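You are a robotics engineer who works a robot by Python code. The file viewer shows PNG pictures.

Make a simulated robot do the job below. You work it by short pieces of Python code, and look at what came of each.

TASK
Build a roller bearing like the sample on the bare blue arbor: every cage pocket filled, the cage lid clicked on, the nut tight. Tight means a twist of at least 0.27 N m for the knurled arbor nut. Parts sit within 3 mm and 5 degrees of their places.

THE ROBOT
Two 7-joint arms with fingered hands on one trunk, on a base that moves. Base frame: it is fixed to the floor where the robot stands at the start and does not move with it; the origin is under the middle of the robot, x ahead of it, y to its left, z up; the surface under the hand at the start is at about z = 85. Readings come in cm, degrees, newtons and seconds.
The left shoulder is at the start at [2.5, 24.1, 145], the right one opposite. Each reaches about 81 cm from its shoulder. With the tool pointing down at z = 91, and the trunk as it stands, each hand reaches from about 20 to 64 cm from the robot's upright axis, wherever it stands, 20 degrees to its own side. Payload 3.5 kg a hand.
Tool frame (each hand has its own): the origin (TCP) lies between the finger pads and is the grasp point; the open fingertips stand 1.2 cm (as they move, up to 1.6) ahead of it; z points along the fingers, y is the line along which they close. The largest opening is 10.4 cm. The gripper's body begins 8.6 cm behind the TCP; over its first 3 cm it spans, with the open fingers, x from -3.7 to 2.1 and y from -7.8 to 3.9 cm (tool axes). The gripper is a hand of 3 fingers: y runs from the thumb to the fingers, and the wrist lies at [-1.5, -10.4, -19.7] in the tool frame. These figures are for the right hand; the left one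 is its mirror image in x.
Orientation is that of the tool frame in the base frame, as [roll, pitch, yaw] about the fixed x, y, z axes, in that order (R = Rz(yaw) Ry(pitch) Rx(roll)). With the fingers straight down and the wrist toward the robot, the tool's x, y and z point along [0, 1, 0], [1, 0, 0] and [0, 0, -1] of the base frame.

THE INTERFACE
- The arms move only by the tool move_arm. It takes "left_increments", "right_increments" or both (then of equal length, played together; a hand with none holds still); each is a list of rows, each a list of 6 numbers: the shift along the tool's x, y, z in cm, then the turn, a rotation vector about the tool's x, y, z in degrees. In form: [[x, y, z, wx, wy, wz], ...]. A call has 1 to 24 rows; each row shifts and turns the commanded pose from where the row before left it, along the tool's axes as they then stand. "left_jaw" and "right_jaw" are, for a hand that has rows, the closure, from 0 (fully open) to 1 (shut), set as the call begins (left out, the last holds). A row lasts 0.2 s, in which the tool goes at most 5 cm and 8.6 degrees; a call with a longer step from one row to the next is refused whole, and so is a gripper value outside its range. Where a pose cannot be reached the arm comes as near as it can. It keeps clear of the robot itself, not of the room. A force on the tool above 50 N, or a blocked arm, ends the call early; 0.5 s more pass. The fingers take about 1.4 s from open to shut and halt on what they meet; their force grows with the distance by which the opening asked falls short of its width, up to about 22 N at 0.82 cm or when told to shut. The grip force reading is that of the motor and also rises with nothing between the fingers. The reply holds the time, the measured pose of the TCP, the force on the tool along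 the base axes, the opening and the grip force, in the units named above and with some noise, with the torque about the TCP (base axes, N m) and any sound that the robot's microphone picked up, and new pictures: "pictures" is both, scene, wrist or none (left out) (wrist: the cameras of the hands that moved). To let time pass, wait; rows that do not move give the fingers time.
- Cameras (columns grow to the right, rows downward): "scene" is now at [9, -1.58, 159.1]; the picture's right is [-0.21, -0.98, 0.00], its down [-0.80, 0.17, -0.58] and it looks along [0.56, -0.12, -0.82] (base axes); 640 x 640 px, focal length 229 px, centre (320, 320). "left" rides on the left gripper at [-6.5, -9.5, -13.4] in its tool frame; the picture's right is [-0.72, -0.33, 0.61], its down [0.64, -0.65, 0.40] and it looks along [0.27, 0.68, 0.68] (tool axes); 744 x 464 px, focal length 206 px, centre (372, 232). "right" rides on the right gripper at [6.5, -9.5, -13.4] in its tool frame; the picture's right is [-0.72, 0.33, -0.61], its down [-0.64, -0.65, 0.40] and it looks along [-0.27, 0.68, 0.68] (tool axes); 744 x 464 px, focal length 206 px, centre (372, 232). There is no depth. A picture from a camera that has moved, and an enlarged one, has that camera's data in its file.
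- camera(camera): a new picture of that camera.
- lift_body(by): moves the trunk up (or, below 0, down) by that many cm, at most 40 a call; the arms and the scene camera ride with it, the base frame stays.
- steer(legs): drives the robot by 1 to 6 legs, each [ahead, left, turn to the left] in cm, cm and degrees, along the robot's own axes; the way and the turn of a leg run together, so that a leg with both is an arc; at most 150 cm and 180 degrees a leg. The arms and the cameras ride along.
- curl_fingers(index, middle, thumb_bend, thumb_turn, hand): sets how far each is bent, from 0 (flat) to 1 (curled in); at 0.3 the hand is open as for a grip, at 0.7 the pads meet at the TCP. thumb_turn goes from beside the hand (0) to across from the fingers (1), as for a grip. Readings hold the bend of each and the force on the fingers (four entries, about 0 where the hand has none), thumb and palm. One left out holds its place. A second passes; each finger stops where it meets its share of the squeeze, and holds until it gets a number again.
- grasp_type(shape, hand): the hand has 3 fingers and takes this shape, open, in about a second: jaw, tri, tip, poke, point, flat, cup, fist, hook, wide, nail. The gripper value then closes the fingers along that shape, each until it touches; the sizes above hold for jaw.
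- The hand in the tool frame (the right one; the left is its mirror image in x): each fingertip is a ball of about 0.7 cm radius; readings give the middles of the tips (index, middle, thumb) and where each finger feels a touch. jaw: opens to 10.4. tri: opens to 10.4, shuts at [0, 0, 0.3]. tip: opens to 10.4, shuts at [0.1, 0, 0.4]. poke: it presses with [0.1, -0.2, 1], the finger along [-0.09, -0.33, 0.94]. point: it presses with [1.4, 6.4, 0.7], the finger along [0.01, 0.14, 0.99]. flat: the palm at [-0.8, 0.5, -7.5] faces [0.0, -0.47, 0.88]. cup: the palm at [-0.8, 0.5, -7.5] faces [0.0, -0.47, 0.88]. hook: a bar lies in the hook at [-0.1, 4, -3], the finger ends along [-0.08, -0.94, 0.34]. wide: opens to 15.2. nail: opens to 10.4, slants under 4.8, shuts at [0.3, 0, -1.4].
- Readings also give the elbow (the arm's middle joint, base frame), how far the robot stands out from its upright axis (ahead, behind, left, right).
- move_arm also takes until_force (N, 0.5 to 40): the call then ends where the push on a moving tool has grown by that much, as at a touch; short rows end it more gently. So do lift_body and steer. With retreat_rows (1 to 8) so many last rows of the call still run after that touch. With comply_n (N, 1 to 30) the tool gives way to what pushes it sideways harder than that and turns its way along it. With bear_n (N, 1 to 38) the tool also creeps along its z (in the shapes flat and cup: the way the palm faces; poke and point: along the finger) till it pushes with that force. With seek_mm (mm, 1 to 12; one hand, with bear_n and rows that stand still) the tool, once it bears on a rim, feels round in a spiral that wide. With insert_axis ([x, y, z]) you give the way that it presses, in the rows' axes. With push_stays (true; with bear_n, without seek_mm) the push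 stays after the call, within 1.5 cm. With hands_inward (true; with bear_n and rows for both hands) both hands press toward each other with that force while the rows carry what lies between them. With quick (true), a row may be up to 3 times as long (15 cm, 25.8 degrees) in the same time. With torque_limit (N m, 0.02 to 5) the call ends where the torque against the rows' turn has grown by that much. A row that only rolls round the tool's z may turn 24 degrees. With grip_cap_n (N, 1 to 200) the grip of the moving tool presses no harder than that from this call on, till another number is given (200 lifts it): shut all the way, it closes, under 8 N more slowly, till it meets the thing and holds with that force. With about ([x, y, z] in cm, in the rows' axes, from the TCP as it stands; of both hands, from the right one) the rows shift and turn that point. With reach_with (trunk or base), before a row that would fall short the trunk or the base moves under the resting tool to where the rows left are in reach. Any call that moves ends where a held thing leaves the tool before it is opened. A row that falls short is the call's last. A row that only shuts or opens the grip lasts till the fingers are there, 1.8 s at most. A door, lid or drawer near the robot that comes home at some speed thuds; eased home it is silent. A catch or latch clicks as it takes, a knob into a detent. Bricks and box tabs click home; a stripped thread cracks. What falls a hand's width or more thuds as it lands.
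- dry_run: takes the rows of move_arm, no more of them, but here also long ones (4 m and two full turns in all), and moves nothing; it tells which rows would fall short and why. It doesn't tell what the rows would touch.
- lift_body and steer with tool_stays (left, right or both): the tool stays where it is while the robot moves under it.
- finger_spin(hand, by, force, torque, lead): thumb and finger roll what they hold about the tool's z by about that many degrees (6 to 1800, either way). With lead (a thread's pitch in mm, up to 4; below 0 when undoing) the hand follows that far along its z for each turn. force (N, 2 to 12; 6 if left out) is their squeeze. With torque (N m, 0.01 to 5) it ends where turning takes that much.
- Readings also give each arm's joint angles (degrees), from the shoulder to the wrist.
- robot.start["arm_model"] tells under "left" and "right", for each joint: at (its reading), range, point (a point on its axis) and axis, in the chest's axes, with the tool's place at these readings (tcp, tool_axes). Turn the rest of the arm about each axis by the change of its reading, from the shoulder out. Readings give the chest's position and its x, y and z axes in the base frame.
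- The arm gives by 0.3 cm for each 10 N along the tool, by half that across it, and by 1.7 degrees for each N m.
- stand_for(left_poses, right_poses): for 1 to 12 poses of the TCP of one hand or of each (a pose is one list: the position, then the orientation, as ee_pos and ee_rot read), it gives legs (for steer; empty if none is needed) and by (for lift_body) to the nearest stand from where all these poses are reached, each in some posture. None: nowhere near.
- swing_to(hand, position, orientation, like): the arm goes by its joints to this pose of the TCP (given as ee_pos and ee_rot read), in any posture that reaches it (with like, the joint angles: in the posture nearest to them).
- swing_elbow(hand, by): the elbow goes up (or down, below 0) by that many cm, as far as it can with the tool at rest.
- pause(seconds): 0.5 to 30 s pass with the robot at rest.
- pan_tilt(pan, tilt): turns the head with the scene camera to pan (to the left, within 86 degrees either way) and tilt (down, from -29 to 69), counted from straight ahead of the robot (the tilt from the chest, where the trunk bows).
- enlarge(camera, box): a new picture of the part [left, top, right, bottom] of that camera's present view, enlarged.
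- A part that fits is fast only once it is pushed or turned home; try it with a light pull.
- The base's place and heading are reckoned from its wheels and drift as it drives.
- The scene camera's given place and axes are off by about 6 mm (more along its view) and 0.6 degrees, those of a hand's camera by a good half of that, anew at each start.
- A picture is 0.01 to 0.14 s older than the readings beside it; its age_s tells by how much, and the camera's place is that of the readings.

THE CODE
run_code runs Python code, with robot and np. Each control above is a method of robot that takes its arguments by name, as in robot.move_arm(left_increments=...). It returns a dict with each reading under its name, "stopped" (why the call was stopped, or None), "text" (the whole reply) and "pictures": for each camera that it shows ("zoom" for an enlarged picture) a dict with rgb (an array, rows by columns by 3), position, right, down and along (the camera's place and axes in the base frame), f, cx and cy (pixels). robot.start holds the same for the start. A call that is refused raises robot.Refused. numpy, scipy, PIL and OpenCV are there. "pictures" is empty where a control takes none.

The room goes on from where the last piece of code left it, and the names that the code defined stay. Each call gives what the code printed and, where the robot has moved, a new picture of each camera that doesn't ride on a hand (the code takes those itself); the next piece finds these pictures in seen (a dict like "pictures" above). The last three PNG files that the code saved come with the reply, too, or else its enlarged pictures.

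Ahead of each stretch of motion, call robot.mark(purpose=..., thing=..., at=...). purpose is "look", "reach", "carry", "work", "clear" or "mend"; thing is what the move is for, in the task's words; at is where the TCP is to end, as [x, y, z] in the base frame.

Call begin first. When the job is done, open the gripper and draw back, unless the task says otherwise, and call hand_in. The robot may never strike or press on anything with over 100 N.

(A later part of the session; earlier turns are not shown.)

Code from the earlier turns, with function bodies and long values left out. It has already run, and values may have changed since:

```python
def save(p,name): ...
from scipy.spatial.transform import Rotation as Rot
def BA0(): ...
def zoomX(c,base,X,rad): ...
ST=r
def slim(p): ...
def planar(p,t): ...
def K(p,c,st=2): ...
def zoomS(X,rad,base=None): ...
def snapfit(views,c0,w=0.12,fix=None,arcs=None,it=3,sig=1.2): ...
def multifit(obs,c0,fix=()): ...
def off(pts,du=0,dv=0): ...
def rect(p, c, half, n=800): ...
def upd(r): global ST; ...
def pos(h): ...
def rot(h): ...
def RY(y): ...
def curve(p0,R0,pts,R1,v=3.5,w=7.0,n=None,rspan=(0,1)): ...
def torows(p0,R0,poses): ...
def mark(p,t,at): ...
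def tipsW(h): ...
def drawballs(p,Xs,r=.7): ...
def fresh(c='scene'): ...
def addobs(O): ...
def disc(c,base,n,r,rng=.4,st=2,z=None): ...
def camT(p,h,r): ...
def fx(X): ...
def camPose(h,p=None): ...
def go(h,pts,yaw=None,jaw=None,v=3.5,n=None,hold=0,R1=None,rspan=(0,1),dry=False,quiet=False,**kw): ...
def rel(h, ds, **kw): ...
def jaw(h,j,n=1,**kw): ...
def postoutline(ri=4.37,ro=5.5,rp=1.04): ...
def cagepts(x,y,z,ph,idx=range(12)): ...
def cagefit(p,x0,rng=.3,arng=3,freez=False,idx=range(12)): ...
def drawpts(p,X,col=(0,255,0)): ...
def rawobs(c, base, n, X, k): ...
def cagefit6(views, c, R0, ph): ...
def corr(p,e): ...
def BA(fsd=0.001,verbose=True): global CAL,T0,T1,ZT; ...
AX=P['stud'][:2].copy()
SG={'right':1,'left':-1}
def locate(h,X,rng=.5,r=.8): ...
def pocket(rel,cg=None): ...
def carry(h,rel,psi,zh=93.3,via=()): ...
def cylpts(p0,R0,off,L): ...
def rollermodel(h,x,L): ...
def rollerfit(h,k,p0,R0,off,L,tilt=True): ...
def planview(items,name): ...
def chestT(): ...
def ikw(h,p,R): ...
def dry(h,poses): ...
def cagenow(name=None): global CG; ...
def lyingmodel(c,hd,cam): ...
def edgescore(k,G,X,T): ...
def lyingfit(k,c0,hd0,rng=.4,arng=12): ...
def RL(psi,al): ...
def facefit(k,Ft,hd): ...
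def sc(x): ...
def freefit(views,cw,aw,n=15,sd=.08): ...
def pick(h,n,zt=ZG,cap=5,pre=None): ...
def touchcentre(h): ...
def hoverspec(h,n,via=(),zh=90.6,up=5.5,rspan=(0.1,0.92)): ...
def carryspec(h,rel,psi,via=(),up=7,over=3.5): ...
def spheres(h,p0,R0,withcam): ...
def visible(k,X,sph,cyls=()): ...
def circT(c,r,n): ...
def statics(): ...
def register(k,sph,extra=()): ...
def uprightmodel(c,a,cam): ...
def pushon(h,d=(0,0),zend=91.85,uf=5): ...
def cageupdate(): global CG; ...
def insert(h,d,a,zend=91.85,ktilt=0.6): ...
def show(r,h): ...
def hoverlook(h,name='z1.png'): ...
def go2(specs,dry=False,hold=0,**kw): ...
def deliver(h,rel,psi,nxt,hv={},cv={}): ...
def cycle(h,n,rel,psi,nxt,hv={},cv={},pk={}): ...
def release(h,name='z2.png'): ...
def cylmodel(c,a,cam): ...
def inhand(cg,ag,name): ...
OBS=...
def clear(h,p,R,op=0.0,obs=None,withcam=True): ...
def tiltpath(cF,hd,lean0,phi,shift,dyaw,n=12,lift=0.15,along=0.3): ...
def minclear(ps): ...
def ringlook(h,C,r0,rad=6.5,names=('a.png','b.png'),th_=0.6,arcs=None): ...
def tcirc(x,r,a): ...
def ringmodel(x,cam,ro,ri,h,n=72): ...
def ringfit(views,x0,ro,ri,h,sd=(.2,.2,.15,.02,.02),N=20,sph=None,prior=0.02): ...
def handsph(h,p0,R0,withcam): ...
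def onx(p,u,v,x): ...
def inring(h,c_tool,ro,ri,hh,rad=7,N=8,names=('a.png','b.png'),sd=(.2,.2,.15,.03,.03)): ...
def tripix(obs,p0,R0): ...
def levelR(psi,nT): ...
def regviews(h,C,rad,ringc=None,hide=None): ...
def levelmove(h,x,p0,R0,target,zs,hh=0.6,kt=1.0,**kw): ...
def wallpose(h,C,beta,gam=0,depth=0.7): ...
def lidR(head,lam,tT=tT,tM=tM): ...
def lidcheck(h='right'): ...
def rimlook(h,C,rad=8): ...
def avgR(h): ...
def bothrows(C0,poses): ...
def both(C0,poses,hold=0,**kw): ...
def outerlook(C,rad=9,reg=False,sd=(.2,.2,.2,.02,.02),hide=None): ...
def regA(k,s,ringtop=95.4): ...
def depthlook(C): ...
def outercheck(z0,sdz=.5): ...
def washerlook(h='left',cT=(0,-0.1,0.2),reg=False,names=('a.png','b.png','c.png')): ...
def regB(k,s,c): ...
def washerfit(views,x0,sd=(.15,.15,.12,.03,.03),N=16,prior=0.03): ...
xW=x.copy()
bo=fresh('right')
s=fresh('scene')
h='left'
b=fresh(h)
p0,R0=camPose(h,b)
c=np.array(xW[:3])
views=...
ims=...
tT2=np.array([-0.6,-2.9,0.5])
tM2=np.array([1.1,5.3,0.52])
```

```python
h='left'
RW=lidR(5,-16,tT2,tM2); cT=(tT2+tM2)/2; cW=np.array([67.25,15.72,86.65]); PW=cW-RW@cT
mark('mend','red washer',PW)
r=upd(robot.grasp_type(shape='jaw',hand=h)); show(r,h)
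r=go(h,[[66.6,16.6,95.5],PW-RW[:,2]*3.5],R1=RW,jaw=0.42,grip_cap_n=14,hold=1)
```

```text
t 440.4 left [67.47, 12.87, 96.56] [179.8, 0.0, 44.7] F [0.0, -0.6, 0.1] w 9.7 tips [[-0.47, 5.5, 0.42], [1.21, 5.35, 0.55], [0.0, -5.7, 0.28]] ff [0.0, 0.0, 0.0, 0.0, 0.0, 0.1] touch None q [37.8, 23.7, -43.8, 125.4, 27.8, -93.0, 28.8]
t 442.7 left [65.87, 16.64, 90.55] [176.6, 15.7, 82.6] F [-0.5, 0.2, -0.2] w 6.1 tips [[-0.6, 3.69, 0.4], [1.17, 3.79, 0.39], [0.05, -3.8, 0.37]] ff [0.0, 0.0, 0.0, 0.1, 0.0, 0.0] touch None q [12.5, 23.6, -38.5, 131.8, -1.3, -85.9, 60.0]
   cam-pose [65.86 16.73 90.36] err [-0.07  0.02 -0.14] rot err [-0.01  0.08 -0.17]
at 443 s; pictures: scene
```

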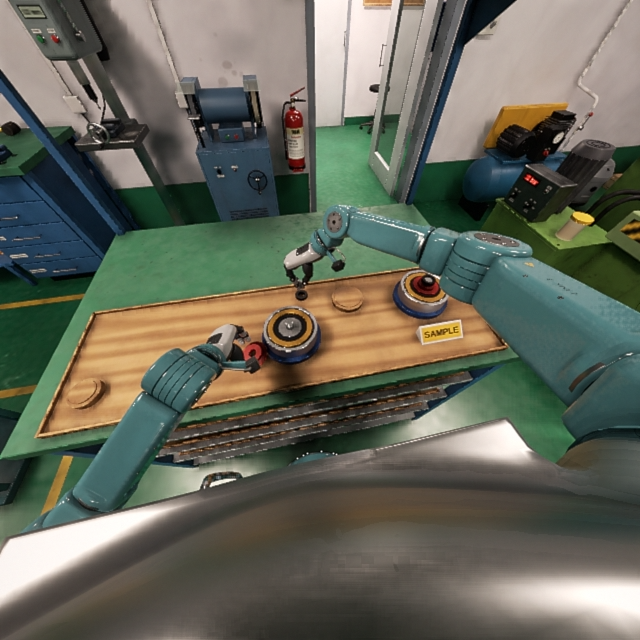

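```python
print(ST['left_bend'])
r=upd(robot.curl_fingers(index=0.26,middle=0.285,hand=h)); show(r,h); print(r['left_bend'])
b=fresh(h); p0,R0=camPose(h,b); c=np.array(xW[:3])
views=[(K(zoomX(h,b,c-[0,0,.3],6),h),handsph(h,p0,R0,False)),(zoomS(c-[0,0,.5],6,fresh('scene')),handsph(h,p0,R0,True))]
x,sc_,ims=washerfit(views,[c[0],c[1],87.55,-0.03,0.28],sd=(.2,.2,.2,.03,.03)); print(x,sc_)
x1,sc_,ims1=washerfit(views[:1],[c[0],c[1],87.55,-0.03,0.28],sd=(.2,.2,.2,.03,.03)); print(x1,sc_)
save(ims1[0],'a.png'); save(ims[1],'b.png'); save(b,'c.png')
```

```text
[0.47, 0.46, 0.47, 1.0]
t 444.0 left [65.87, 16.62, 90.57] [176.6, 15.7, 82.5] F [0.1, 0.2, 0.1] w 7.78 tips [[-0.59, 5.43, 0.31], [1.1, 6.31, 0.39], [0.05, -3.8, 0.37]] ff [0.1, 0.0, 0.0, 0.0, 0.0, 0.0] touch None q [12.5, 23.6, -38.5, 131.8, -1.2, -85.9, 60.0]
[0.34, 0.28, 0.45, 0.99]
[67.06 15.92 87.77 -0.01  0.28] 8.199253746900638
[67.2  15.9  87.56 -0.03  0.29] 5.7718162304465945
at 444 s; pictures: scene, a.png, b.png, c.png
```

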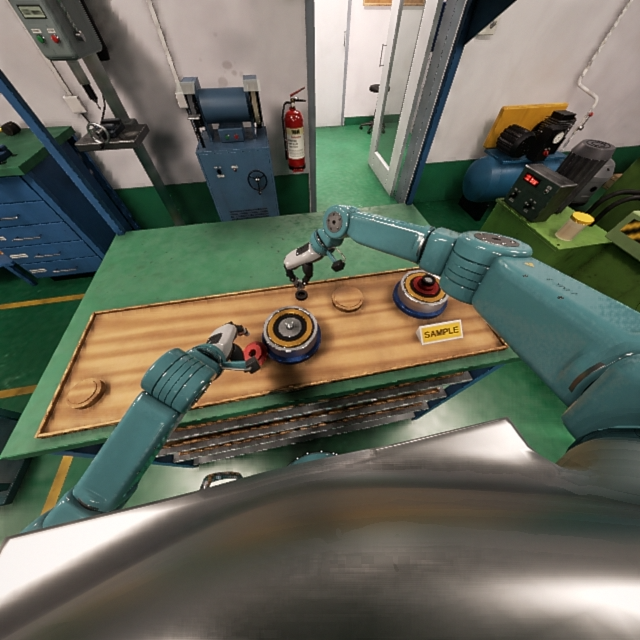

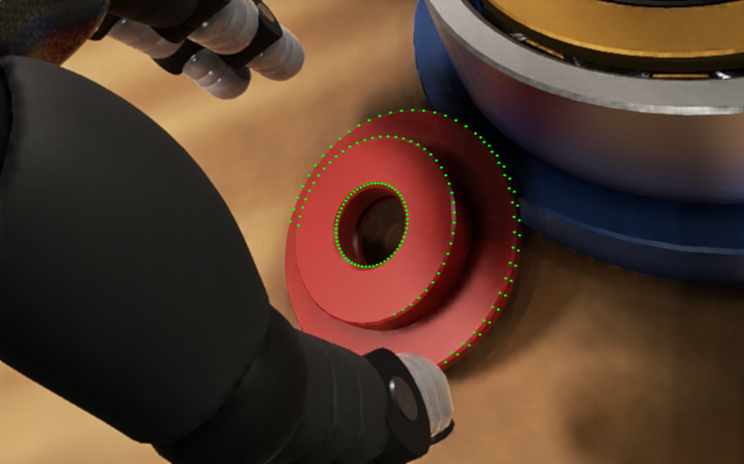

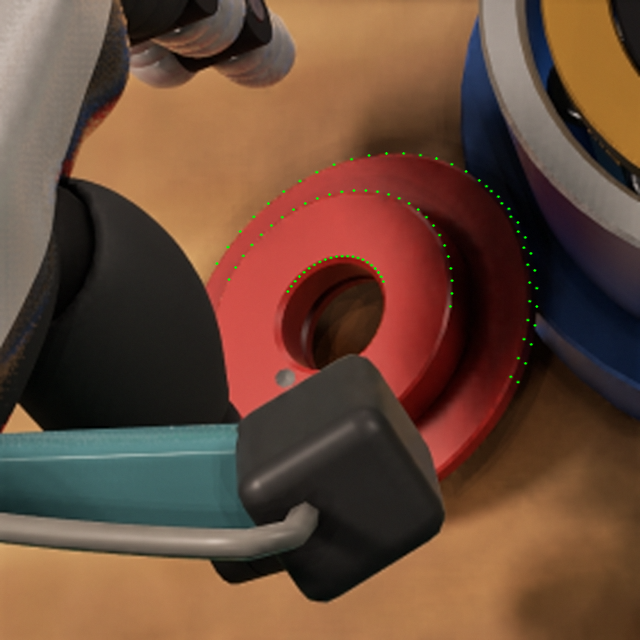

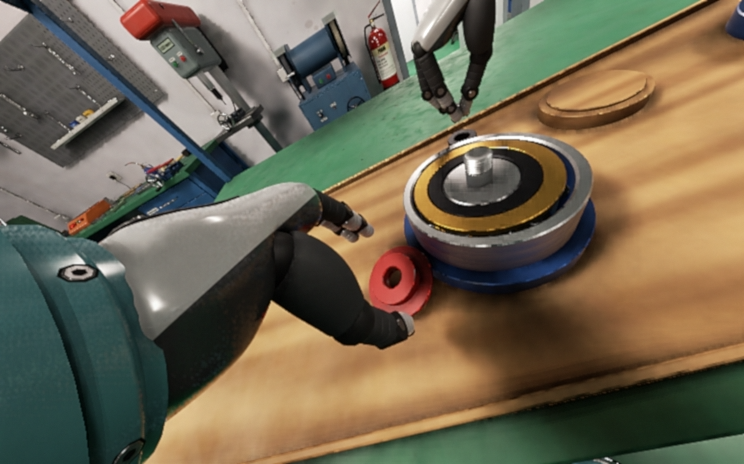

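```python
fresh(h); print(ST['left_fingertips'],ST['left_bend'])
```

```text
[[-0.59, 5.43, 0.31], [1.1, 6.31, 0.39], [0.05, -3.8, 0.37]] [0.34, 0.28, 0.45, 0.99]
at 444 s; pictures: none, as the robot has not moved
```

```python
cT=np.array([0.27,0.82,0.5]); cW=np.array([67.22,15.66,86.58]); PW=cW-RW@cT
mark('mend','red washer',PW)
r=go(h,[PW-RW[:,2]*2.0,PW],R1=RW,n=7,hold=1,until_force=2.0)
b=fresh(h); p0,R0=camPose(h,b); c=np.array(xW[:3])
print('tips',[p0+R0@np.array(t) for t in ST['left_fingertips']])
views=[(K(zoomX(h,b,c-[0,0,.3],6),h),handsph(h,p0,R0,False)),(zoomS(c-[0,0,.5],6,fresh('scene')),handsph(h,p0,R0,True))]
x1,sc_,ims1=washerfit(views[:1],[c[0],c[1],87.55,-0.03,0.28],sd=(.2,.2,.2,.03,.03)); print(x1,sc_)
n=np.r_[x1[3:],1]; n/=np.linalg.norm(n); print('rim centre in tool',R0.T@(x1[:3]-1.0*n-p0),'n',R0.T@n)
save(ims1[0],'a.png'); save(views[1][0],'b.png')
```

```text
t 446.0 left [66.36, 15.45, 87.15] [176.5, 15.8, 82.8] F [0.2, -0.5, 1.9] w 8.78 tips [[-0.73, 6.53, 0.06], [1.1, 6.31, 0.39], [0.05, -3.8, 0.37]] ff [0.1, 0.0, 0.0, 0.0, 1.8, 0.0] touch [None, None, [0.69, -4.11, 1.14]] q [11.3, 22.0, -40.2, 125.2, -4.4, -79.7, 61.1]
   cam-pose [66.22 15.62 87.25] err [-0.14 -0.01  0.17] rot err [-0.07  0.18  0.33]
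tips [array([72.62, 14.24, 87.75]), array([72.62, 15.92, 86.93]), array([62.46, 15.96, 86.68])]
[66.93 15.99 87.88 -0.04  0.27] 3.141617334516914
rim centre in tool [0.28 0.71 0.32] n [-0.01 -0.01 -1.  ]
at 446 s; pictures: scene, a.png, b.png
```

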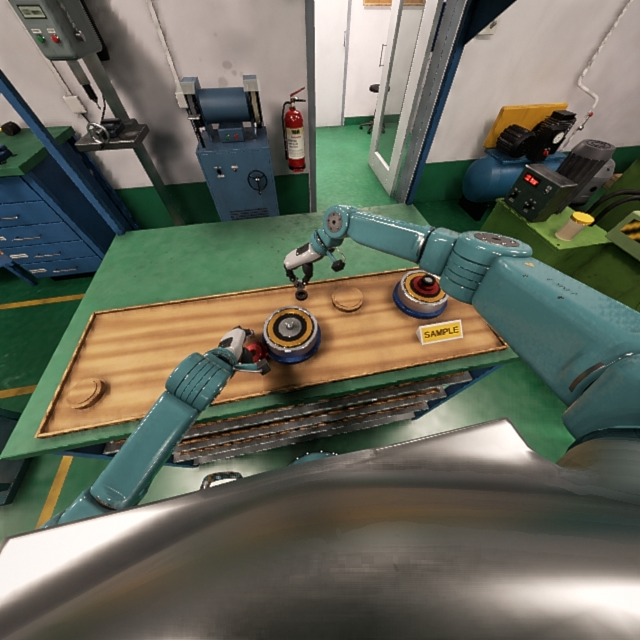

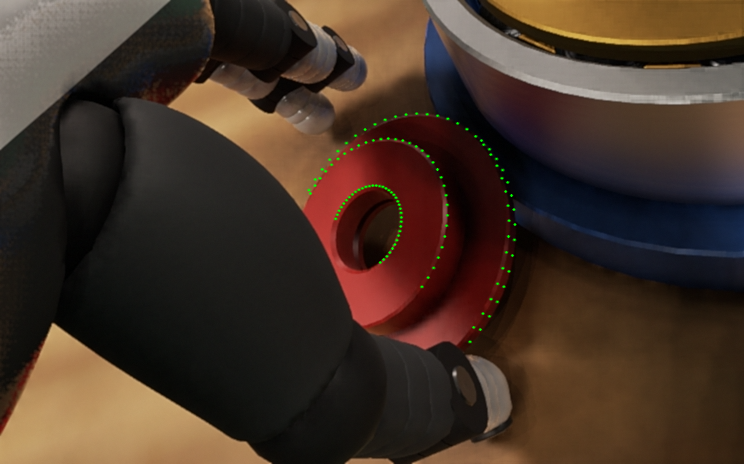

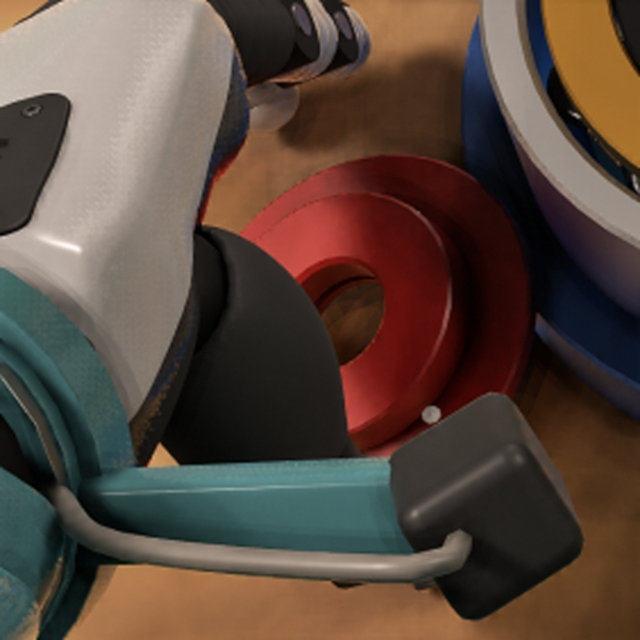

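```python
mark('mend','red washer',pos(h))
r=upd(robot.curl_fingers(middle=0.475,thumb_bend=0.555,hand=h)); show(r,h); print(r['left_bend'])
```

```text
t 447.3 left [66.37, 15.41, 87.13] [176.6, 15.8, 83.0] F [1.3, 0.3, -0.3] w 9.27 tips [[-0.73, 6.53, 0.06], [1.05, 3.61, 0.42], [-0.11, -4.25, 0.2]] ff [0.1, 4.1, 0.1, 0.0, 4.7, 0.1] touch [None, [1.07, 3.19, 0.31], [0.01, -3.92, 0.47]] q [11.3, 22.0, -40.1, 125.1, -4.4, -79.6, 61.1]
[0.26, 0.47, 0.47, 0.98]
at 447 s; pictures: scene
```

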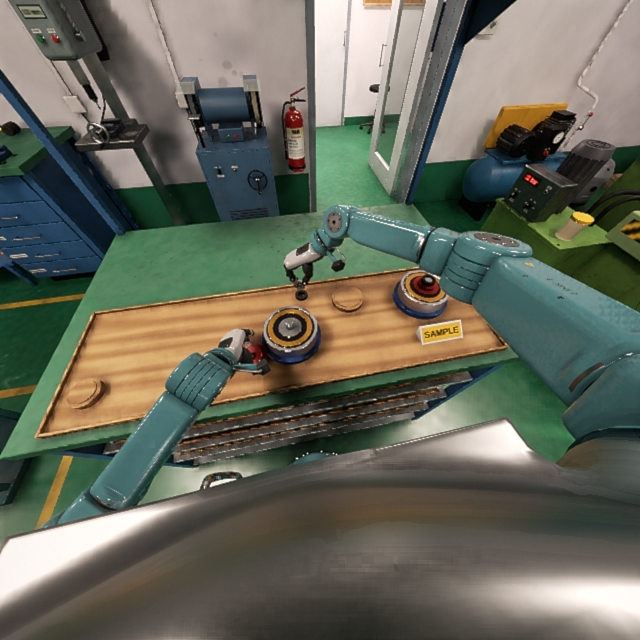

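```python
b=fresh(h); p0,R0=camPose(h,b); c=p0+R0@[0.5,-0.35,-0.6]
print(ST['left_fingertips'],ST['left_touch'],ST['left_finger forces'],p0)
views=[(K(zoomX(h,b,c+[0,0,-.3],5.5),h),handsph(h,p0,R0,False)),(zoomS(c-[0,0,.5],6,fresh('scene')),handsph(h,p0,R0,True))]
x1,sc_,ims1=washerfit(views[:1],[*c,-0.03,0.28],sd=(.25,.25,.2,.03,.03)); print(x1,sc_)
n=np.r_[x1[3:],1]; n/=np.linalg.norm(n); print('rim centre in tool',R0.T@(x1[:3]-1.0*n-p0),'n',R0.T@n)
save(ims1[0],'a.png'); save(views[1][0],'b.png')
save(K(zoomX(h,b,p0+R0@[0,-3.9,0.3],2.0),h),'c.png')
```

```text
[[-0.73, 6.53, 0.06], [1.05, 3.61, 0.42], [-0.11, -4.25, 0.2]] [None, [1.07, 3.19, 0.31], [0.01, -3.92, 0.47]] [0.1, 4.1, 0.1, 0.0, 4.7, 0.1] [66.39 15.5  87.06]
[66.23 15.99 87.83 -0.05  0.27] 2.5461719144798662
rim centre in tool [ 0.26 -0.15  0.12] n [-0.02 -0.02 -1.  ]
at 447 s; pictures: a.png, b.png, c.png
```

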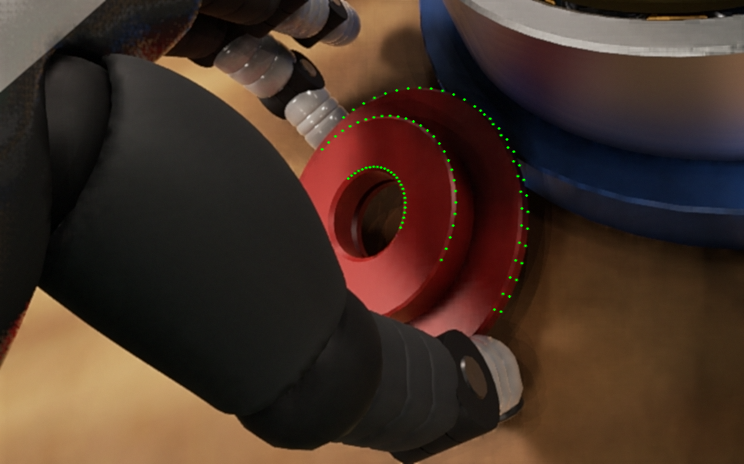

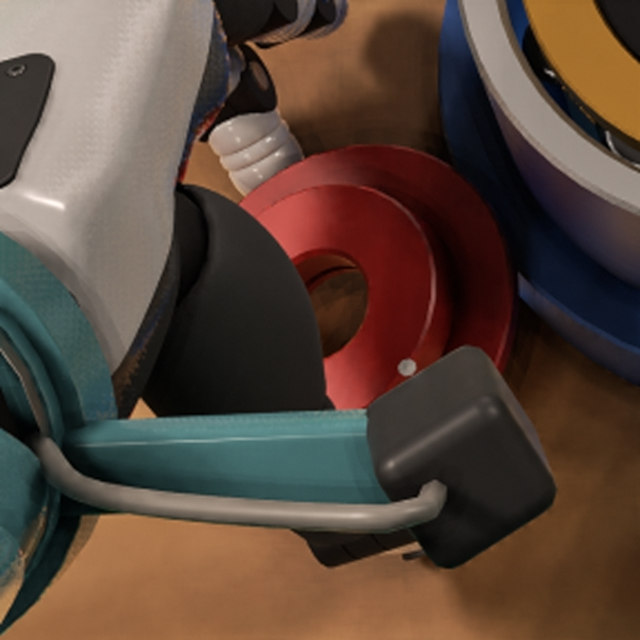

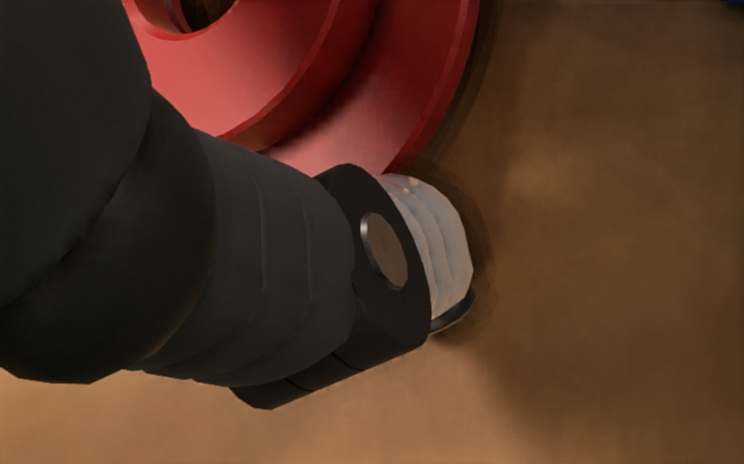

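```python
r=upd(robot.curl_fingers(middle=0.42,thumb_bend=0.62,hand=h)); show(r,h); print(r['left_bend'])
```

```text
t 448.3 left [66.37, 15.43, 87.17] [176.6, 15.8, 83.0] F [0.1, 1.3, 1.6] w 7.91 tips [[-0.73, 6.53, 0.06], [1.02, 5.0, 0.28], [-0.43, -2.93, 0.3]] ff [0.0, 4.2, 0.0, 0.1, 6.1, 0.1] touch [None, [0.96, 4.46, 0.34], [-0.19, -2.59, 0.71]] q [11.3, 22.0, -40.1, 125.2, -4.4, -79.7, 61.1]
[0.26, 0.37, 0.46, 0.98]
at 448 s; pictures: scene
```

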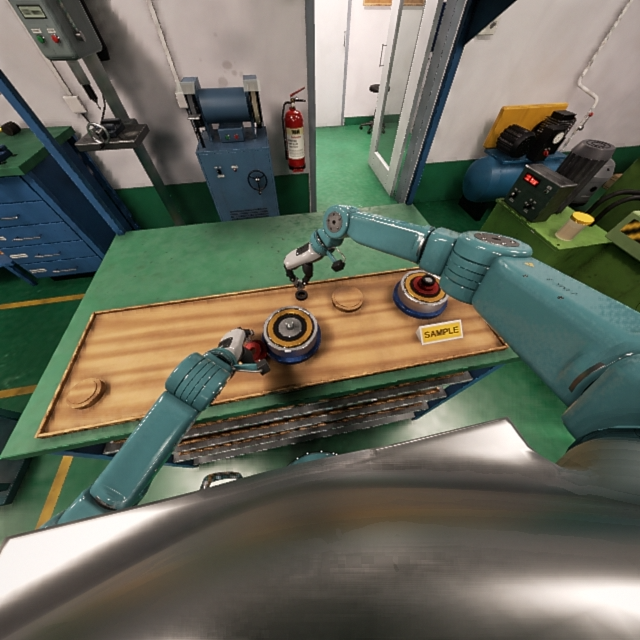

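```python
mark('carry','red washer',pos(h)+[0,0.3,1.5])
r=rel(h,[[0,0.03,0.25],[0,0.08,0.4],[0,0.1,0.5],[0,0.08,0.35],[0,0,0],[0,0,0]])
b=fresh(h); p0,R0=camPose(h,b); c=p0+R0@[0.3,1.0,-0.7]
views=[(K(zoomX(h,b,c+[0,0,-.3],5.5),h),handsph(h,p0,R0,False)),(zoomS(c-[0,0,.5],6,fresh('scene')),handsph(h,p0,R0,True))]
x1,sc_,ims1=washerfit(views[:1],[*c,-0.03,0.28],sd=(.25,.25,.2,.05,.05)); print(x1,sc_)
n=np.r_[x1[3:],1]; n/=np.linalg.norm(n); print('rim centre in tool',R0.T@(x1[:3]-1.0*n-p0),'n',R0.T@n)
save(ims1[0],'a.png'); save(views[1][0],'b.png')
```

```text
t 449.6 left [66.43, 15.8, 88.83] [176.6, 15.8, 83.0] F [0.6, -0.4, -2.0] w 7.87 tips [[-0.73, 6.53, 0.06], [1.02, 5.0, 0.28], [-0.49, -2.81, 0.46]] ff [0.0, 4.6, 0.0, 0.0, 4.6, 0.0] touch [None, [1.05, 4.46, 0.31], [-0.33, -2.31, 0.38]] q [12.6, 22.8, -40.0, 127.8, -2.9, -82.7, 61.2]
   cam-pose [66.36 15.94 88.6 ]
[67.44 16.19 89.39 -0.04  0.3 ] 3.6267348484705813
rim centre in tool [0.14 1.11 0.2 ] n [ 0.01 -0.01 -1.  ]
at 450 s; pictures: scene, a.png, b.png
```

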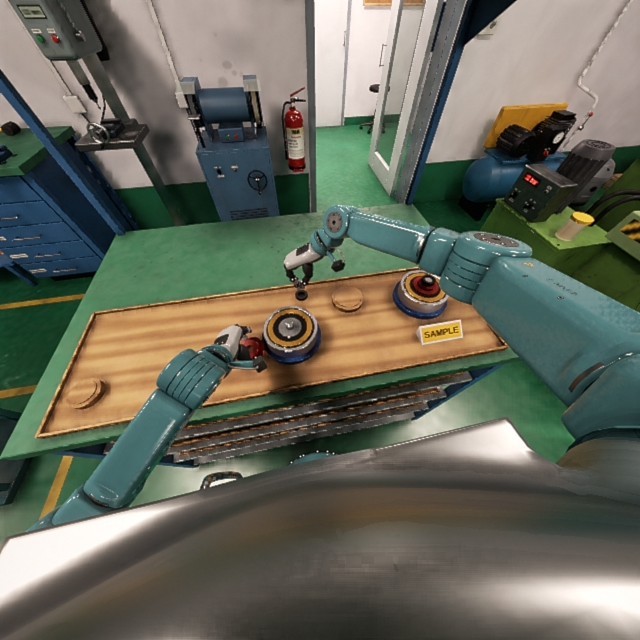

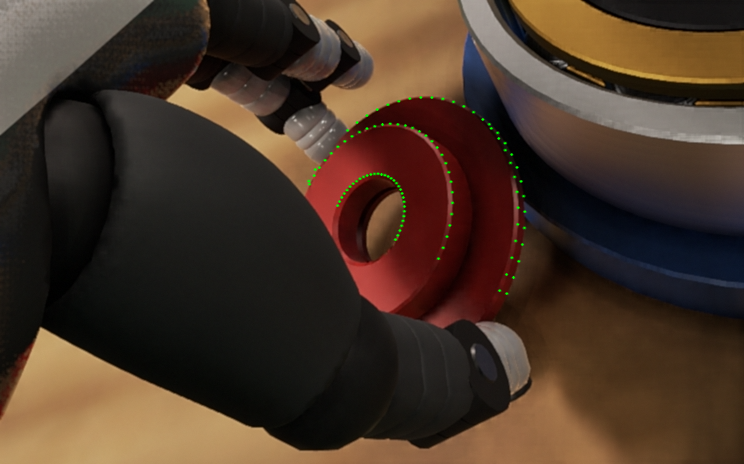

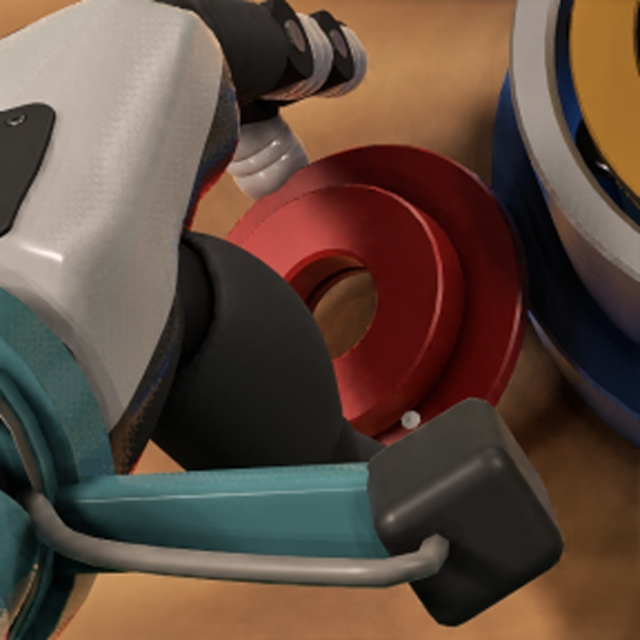

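```python
cR=np.array([0.25,1.08,0.33])
for psi in (-20,-35):
    R=RY(psi); print(psi,dry(h,[(np.array([67.5,15.5,95.3])-R@cR,R),(np.array([*AX,94.5])-R@cR,R),(np.array([*AX,92.0])-R@cR,R)]))
R=RY(-22); P=np.array([67.5,15.3,94.9])-R@cR
mark('carry','red washer',np.array([*AX,94.5])-RY(-35)@cR)
r=go(h,[[66.45,16.3,92.5],P],R1=R,n=10)
b=fresh(h); p0,R0=camPose(h,b); c=p0+R0@[0.3,1.0,-0.7]
save(K(zoomX(h,b,c+[0,0,-.3],5.5),h),'a.png')
```

```text
-20 every row is in reach
left fingertips at the last pose, as now bent (base frame): [[72.5, 2.2, 92.5], [71.7, 4.3, 92.2], [63.7, 5.6, 92.0]]
-35 every row is in reach
left fingertips at the last pose, as now bent (base frame): [[71.6, 1.0, 92.5], [71.4, 3.3, 92.2], [64.0, 6.6, 92.0]]
t 451.9 left [66.35, 15.3, 95.3] [-180.0, 0.0, 67.9] F [0.4, -0.2, -2.5] w 7.87 tips [[-0.73, 6.53, 0.06], [1.02, 5.0, 0.28], [-0.49, -2.81, 0.46]] ff [0.1, 4.6, 0.0, 0.0, 4.6, 0.0] touch [None, [0.95, 4.45, 0.28], [-0.44, -2.29, 0.41]] q [30.2, 18.8, -44.0, 130.2, 7.8, -105.2, 43.8]
   cam-pose [66.28 15.38 95.17] err [-0.12 -0.09 -0.06] rot err [ 0.02  0.07 -0.08]
at 452 s; pictures: scene, a.png
```

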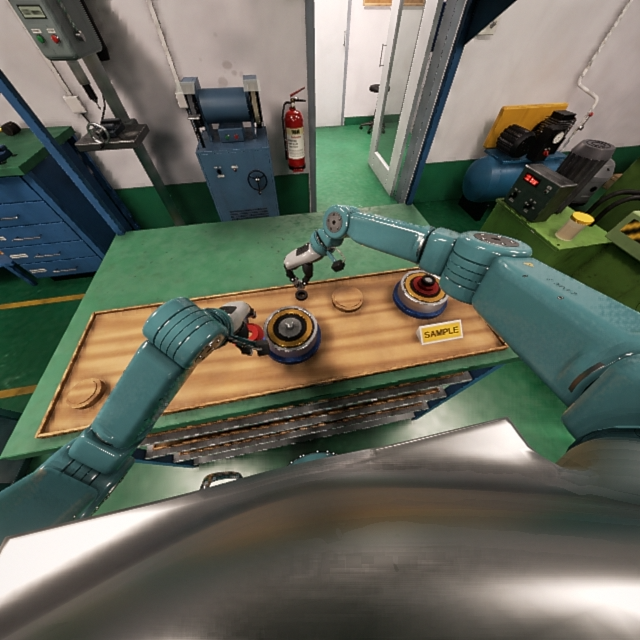

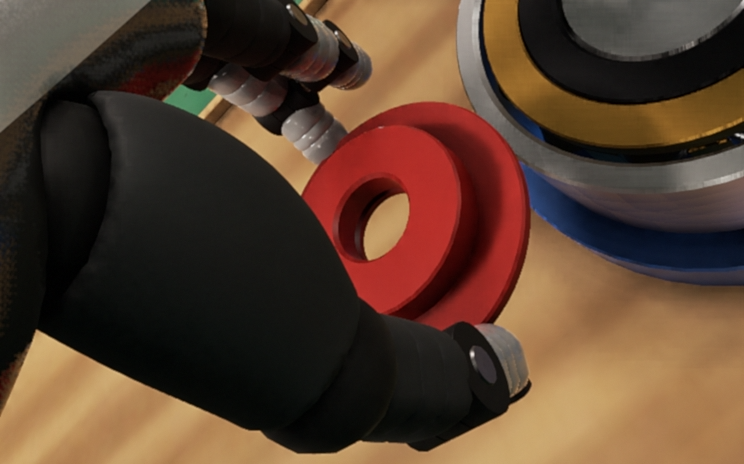

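```python
x,p0,R0=washerlook(h,(0.2,1.08,-0.75),reg=True)
```

```text
reg 0 [-0.02  0.08  0.  ]
reg 2 [ 0.08 -0.22  0.  ]
washer [67.3  14.99 95.93] [-0.76 -3.5 ] 7.88 tool [ 0.09  1.03 -0.77]
at 452 s; pictures: a.png, b.png, c.png
```

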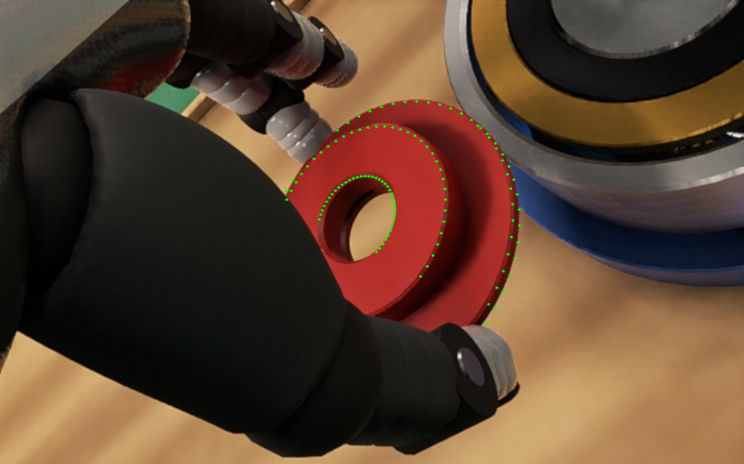

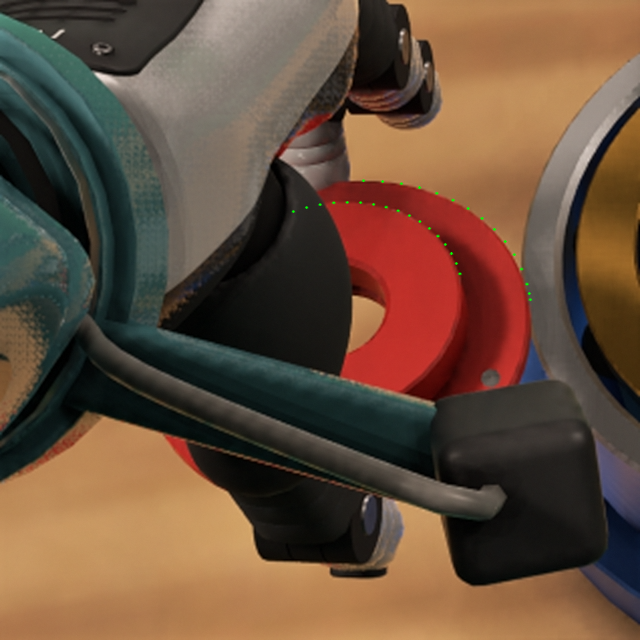

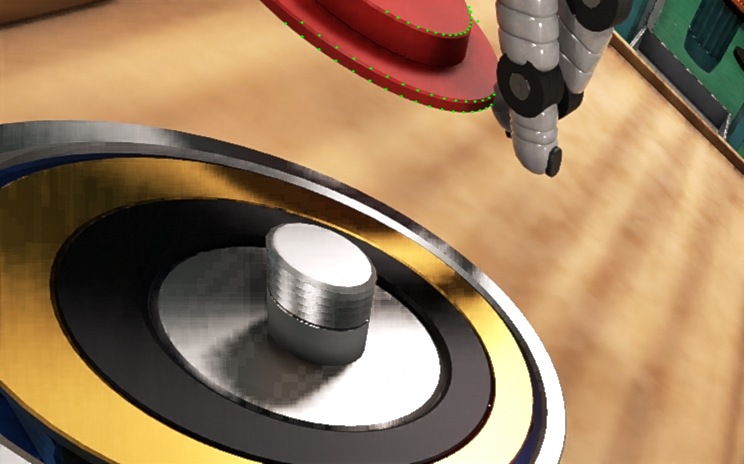

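```python
n=np.r_[x[3:],1]; n/=np.linalg.norm(n); nT=R0.T@n; hT=R0.T@(x[:3]-p0); print(nT,hT)
R=levelR(-32,nT); 
P=np.array([*AX,95.55])-R@hT
mark('carry','red washer',P)
r=go(h,[[P[0],P[1]+2.5,P[2]+0.45],P],R1=R,n=13,hold=1)
x,p0,R0=washerlook(h,hT,reg=True); print('off',x[:2]-AX)
```

```text
[-0.06  0.01 -1.  ] [ 0.09  1.03 -0.77]
t 454.9 left [66.88, 5.42, 94.86] [179.3, 3.4, 57.9] F [-0.5, 0.1, -2.0] w 7.86 tips [[-0.73, 6.53, 0.06], [1.02, 5.0, 0.28], [-0.49, -2.81, 0.46]] ff [0.0, 4.6, 0.1, 0.0, 4.5, 0.0] touch [None, [1.04, 4.45, 0.26], [-0.4, -2.31, 0.43]] q [42.0, 12.1, -54.4, 114.7, 14.8, -94.2, 46.7]
   cam-pose [66.87  5.54 94.88] err [0.09 0.05 0.1 ] rot err [-0.07 -0.18  0.01]
reg 0 [ 0.07 -0.    0.  ]
reg 2 [ 0.09 -0.22  0.  ]
washer [67.82  5.08 95.53] [-0.67  0.8 ] 12.05 tool [ 0.11  1.12 -0.64]
off [0.1  0.02]
at 455 s; pictures: scene, a.png, b.png, c.png
```

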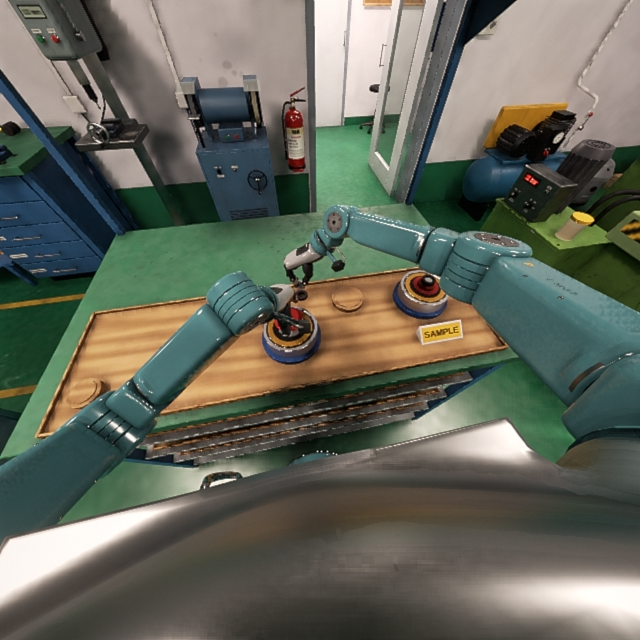

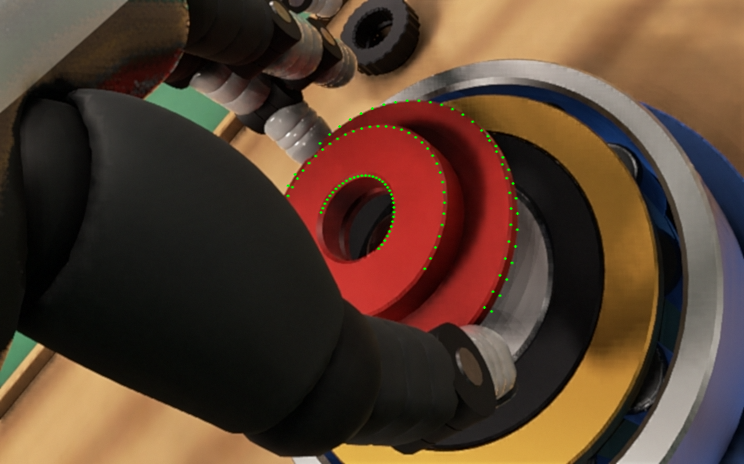

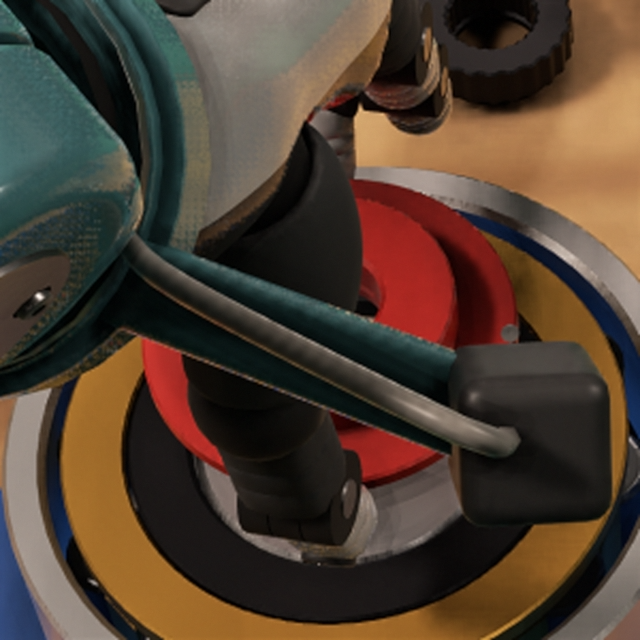

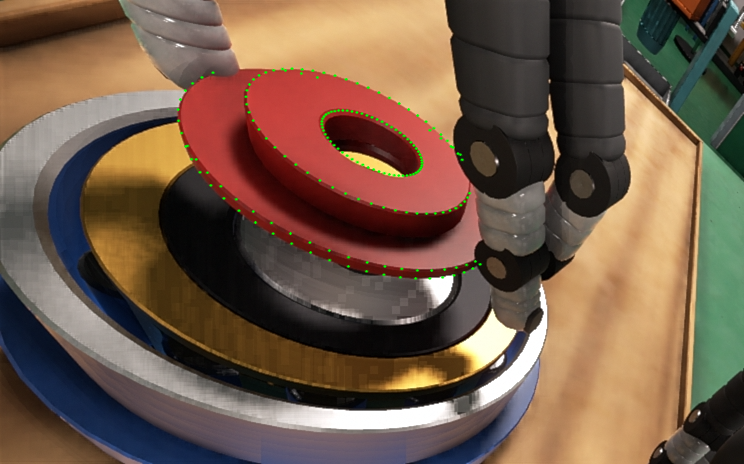

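```python
mark('carry','red washer',[66.78,5.5,92.7])
r=levelmove(h,x,p0,R0,AX,[0.15,0.35,0.55,0.75,1.0,1.3,1.6,1.9,2.15],hh=1.2,kt=0.7,until_force=1.5)
x2,p0,R0=washerlook(h,(0.11,1.12,-0.66),reg=True); print('off',x2[:2]-AX)
```

```text
t 456.9 left [66.78, 5.4, 93.91] [179.9, 3.5, 57.9] F [-0.9, 0.1, -1.4] w 7.87 tips [[-0.73, 6.53, 0.06], [1.02, 5.0, 0.28], [-0.49, -2.81, 0.46]] ff [0.0, 4.4, 0.1, 0.0, 4.7, 0.0] touch [None, [1.01, 4.52, 0.27], [-0.35, -2.3, 0.41]] q [41.1, 12.2, -54.7, 113.8, 14.3, -93.0, 46.6]
   > stopped in row 7 (left hand): the force on the tool changed by as much as was asked; the commanded pose now lies on the row's line, as far along as the tool got
reg 0 [-0.06 -0.03  0.  ]
reg 2 [ 0.09 -0.23  0.  ]
washer [67.59  4.88 94.35] [-4.53 -3.74] 6.51 tool [-0.11  1.17 -0.45]
off [-0.14 -0.18]
at 457 s; pictures: scene, a.png, b.png, c.png
```

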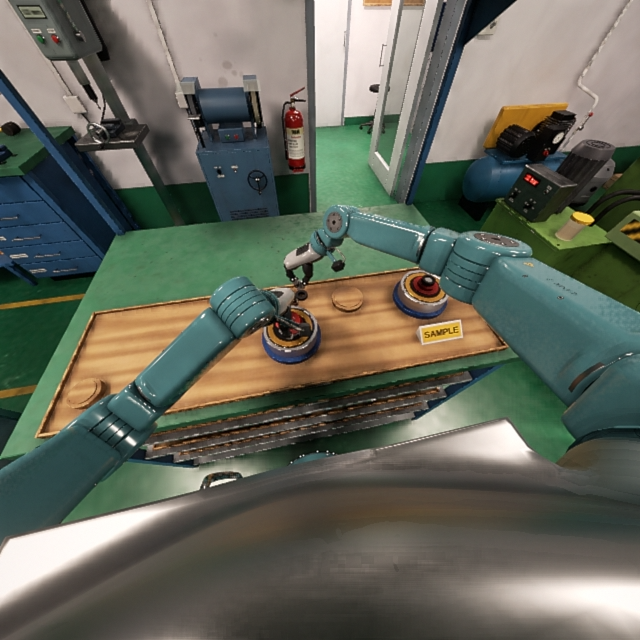

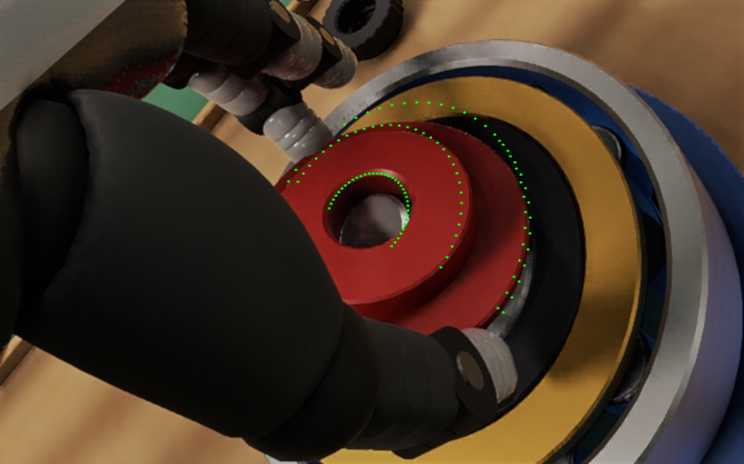

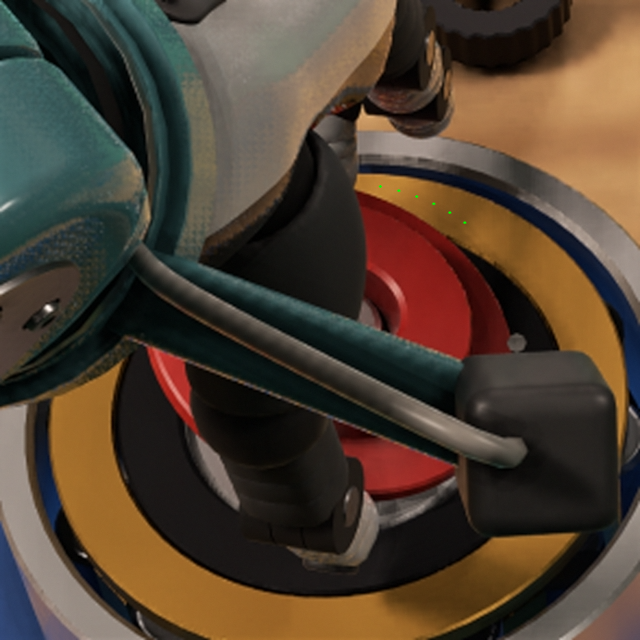

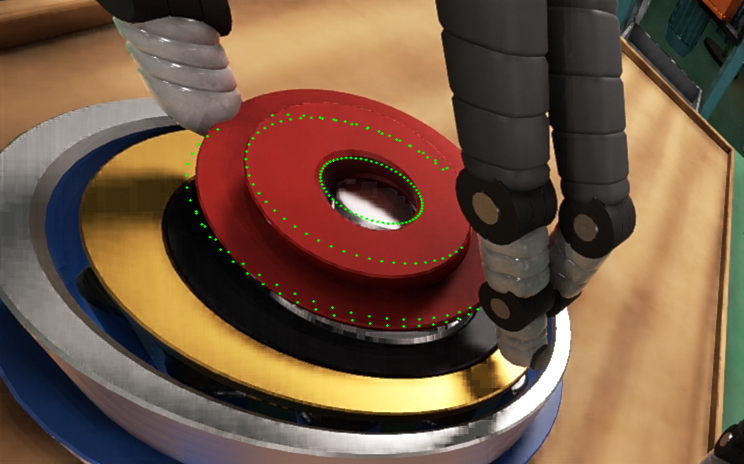

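```python
def wviews(c):
    h='left';o='right'
    b=fresh(h); p0,R0=camPose(h,b)
    views=[(K(zoomX(h,b,c-[0,0,.8],5.5),h),handsph(h,p0,R0,False)),(zoomS(c-[0,0,.8],6,fresh('scene')),handsph(h,p0,R0,True))]
    bo=fresh(o); s1=handsph(h,p0,R0,True); s2=handsph(o,*camPose(o,bo),False)
    s1=(s1[0],s1[1]*0.75)
    views.append((K(zoomX(o,bo,c-[0,0,1.0],5.5),o),(np.concatenate([s1[0],s2[0]]),np.concatenate([s1[1],s2[1]]))))
    for i in (0,2):
        sh=regB(*views[i],c); print('reg',i,sh); views[i]=(dict(views[i][0],position=views[i][0]['position']-sh),views[i][1])
        if i==0: p0=p0-sh
    return views,p0,R0
views,p0,R0=wviews(np.array([67.7,4.8,94.6]))
x3,sc_,ims=washerfit(views,[67.68,4.8,94.6,-0.1,-0.25],sd=(.15,.15,.15,.06,.08),N=24); print(x3,sc_,np.degrees(np.arctan(np.hypot(*x3[3:]))))
n=np.r_[x3[3:],1]; n/=np.linalg.norm(n); print('bottom centre',x3[:3]-1.2*n,'rim centre tool',R0.T@(x3[:3]-1.05*n-p0))
for im,nm in zip(ims,['a.png','b.png','c.png']): save(drawpts(im,circT([*AX,93.8],0.9,40)[0],(0,255,255)),nm)
print(ST['left_ft_force'],ST['left_ft_torque'])
```

```text
reg 0 [-0.06 -0.03  0.  ]
reg 2 [ 0.09 -0.23  0.  ]
[67.56  4.75 94.43 -0.13 -0.34] 10.789308685845867 20.20471405764525
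bottom centre [67.71  5.14 93.31] rim centre tool [0.18 1.14 0.43]
[-0.9, 0.1, -1.4] [0.04, 0.03, -0.03]
at 457 s; pictures: a.png, b.png, c.png
```

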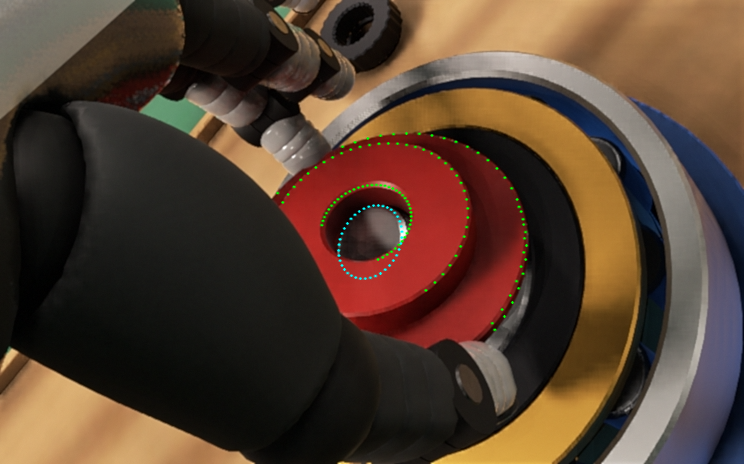

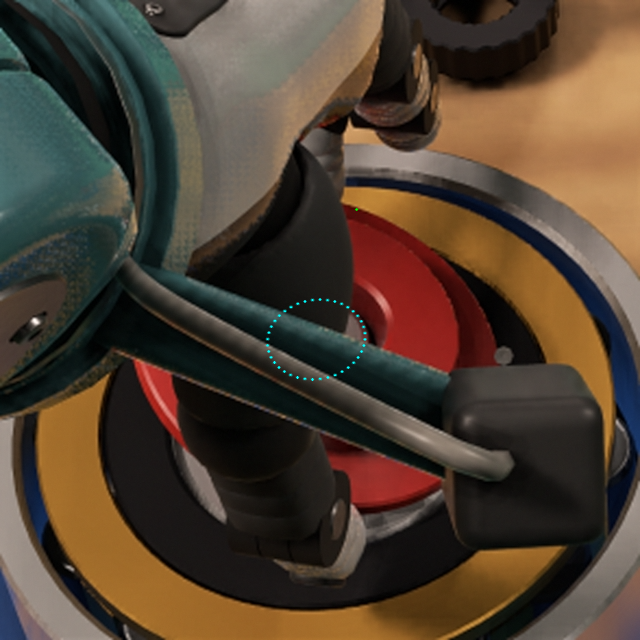

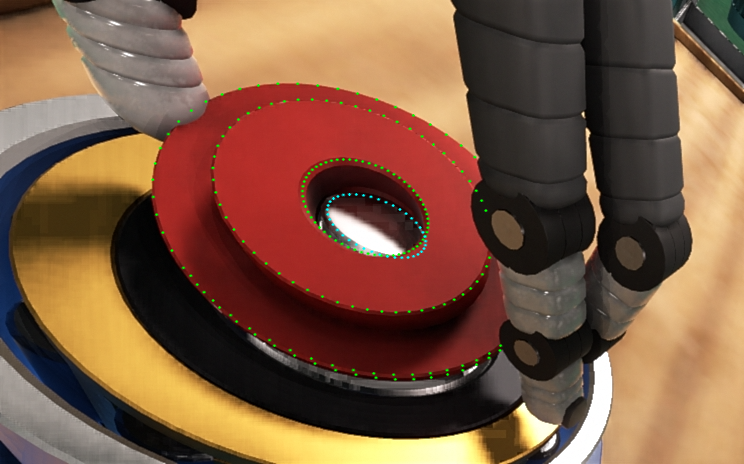

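```python
mark('mend','red washer',pos(h)+[0,0.2,0.3])
n=np.r_[x3[3:],1]; n/=np.linalg.norm(n); cr=x3[:3]-1.05*n
ax=np.cross(n,[0,0,1]); ang=np.arcsin(np.linalg.norm(ax)); ax/=np.linalg.norm(ax)
poses=[]
for f,dz,ds in [(0.1,0.2,0.3),(0.35,0.33,0.7),(0.65,0.35,1),(0.9,0.33,1),(1.0,0.3,1)]:
    dR=Rot.from_rotvec(ax*ang*f).as_matrix(); poses.append((cr+[0.06*ds,0.11*ds,dz]+dR@(p0-cr),dR@R0))
rows=torows(p0,R0,poses)
print(robot.dry_run(left_increments=rows)['text'])
r=upd(robot.move_arm(left_increments=rows+[[0.]*6],until_force=4)); show(r,h)
views,p0,R0=wviews(np.array([67.7,5.1,94.8]))
x4,sc_,ims=washerfit(views,[67.72,5.1,94.8,0,-0.05],sd=(.15,.15,.15,.06,.1),N=24); print(x4,sc_,np.degrees(np.arctan(np.hypot(*x4[3:]))))
n=np.r_[x4[3:],1]; n/=np.linalg.norm(n); print('bottom centre',x4[:3]-1.2*n,'rim centre tool',R0.T@(x4[:3]-1.05*n-p0))
for im,nm in zip(ims,['a.png','b.png','c.png']): save(drawpts(im,circT([*AX,93.8],0.9,40)[0],(0,255,255)),nm)
```

```text
every row is in reach
left fingertips at the last pose, as now bent (base frame): [[72.1, 1.7, 94.9], [71.6, 3.7, 93.9], [64.1, 6.6, 93.8]]
t 458.4 left [66.89, 5.65, 94.24] [175.9, 23.1, 57.2] F [0.2, -0.5, -2.2] w 7.87 tips [[-0.73, 6.53, 0.06], [1.02, 5.0, 0.28], [-0.49, -2.81, 0.46]] ff [0.1, 4.5, 0.0, 0.0, 4.5, 0.0] touch [None, [0.98, 4.52, 0.27], [-0.38, -2.26, 0.41]] q [31.2, 19.3, -44.0, 117.4, 24.7, -74.3, 46.9]
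reg 0 [-0.01  0.03  0.  ]
reg 2 [ 0.09 -0.21  0.  ]
[67.79  5.26 94.76  0.05  0.12] 14.395322631558066 7.43546064341808
bottom centre [67.73  5.11 93.57] rim centre tool [0.12 1.12 0.42]
at 458 s; pictures: scene, a.png, b.png, c.png
```

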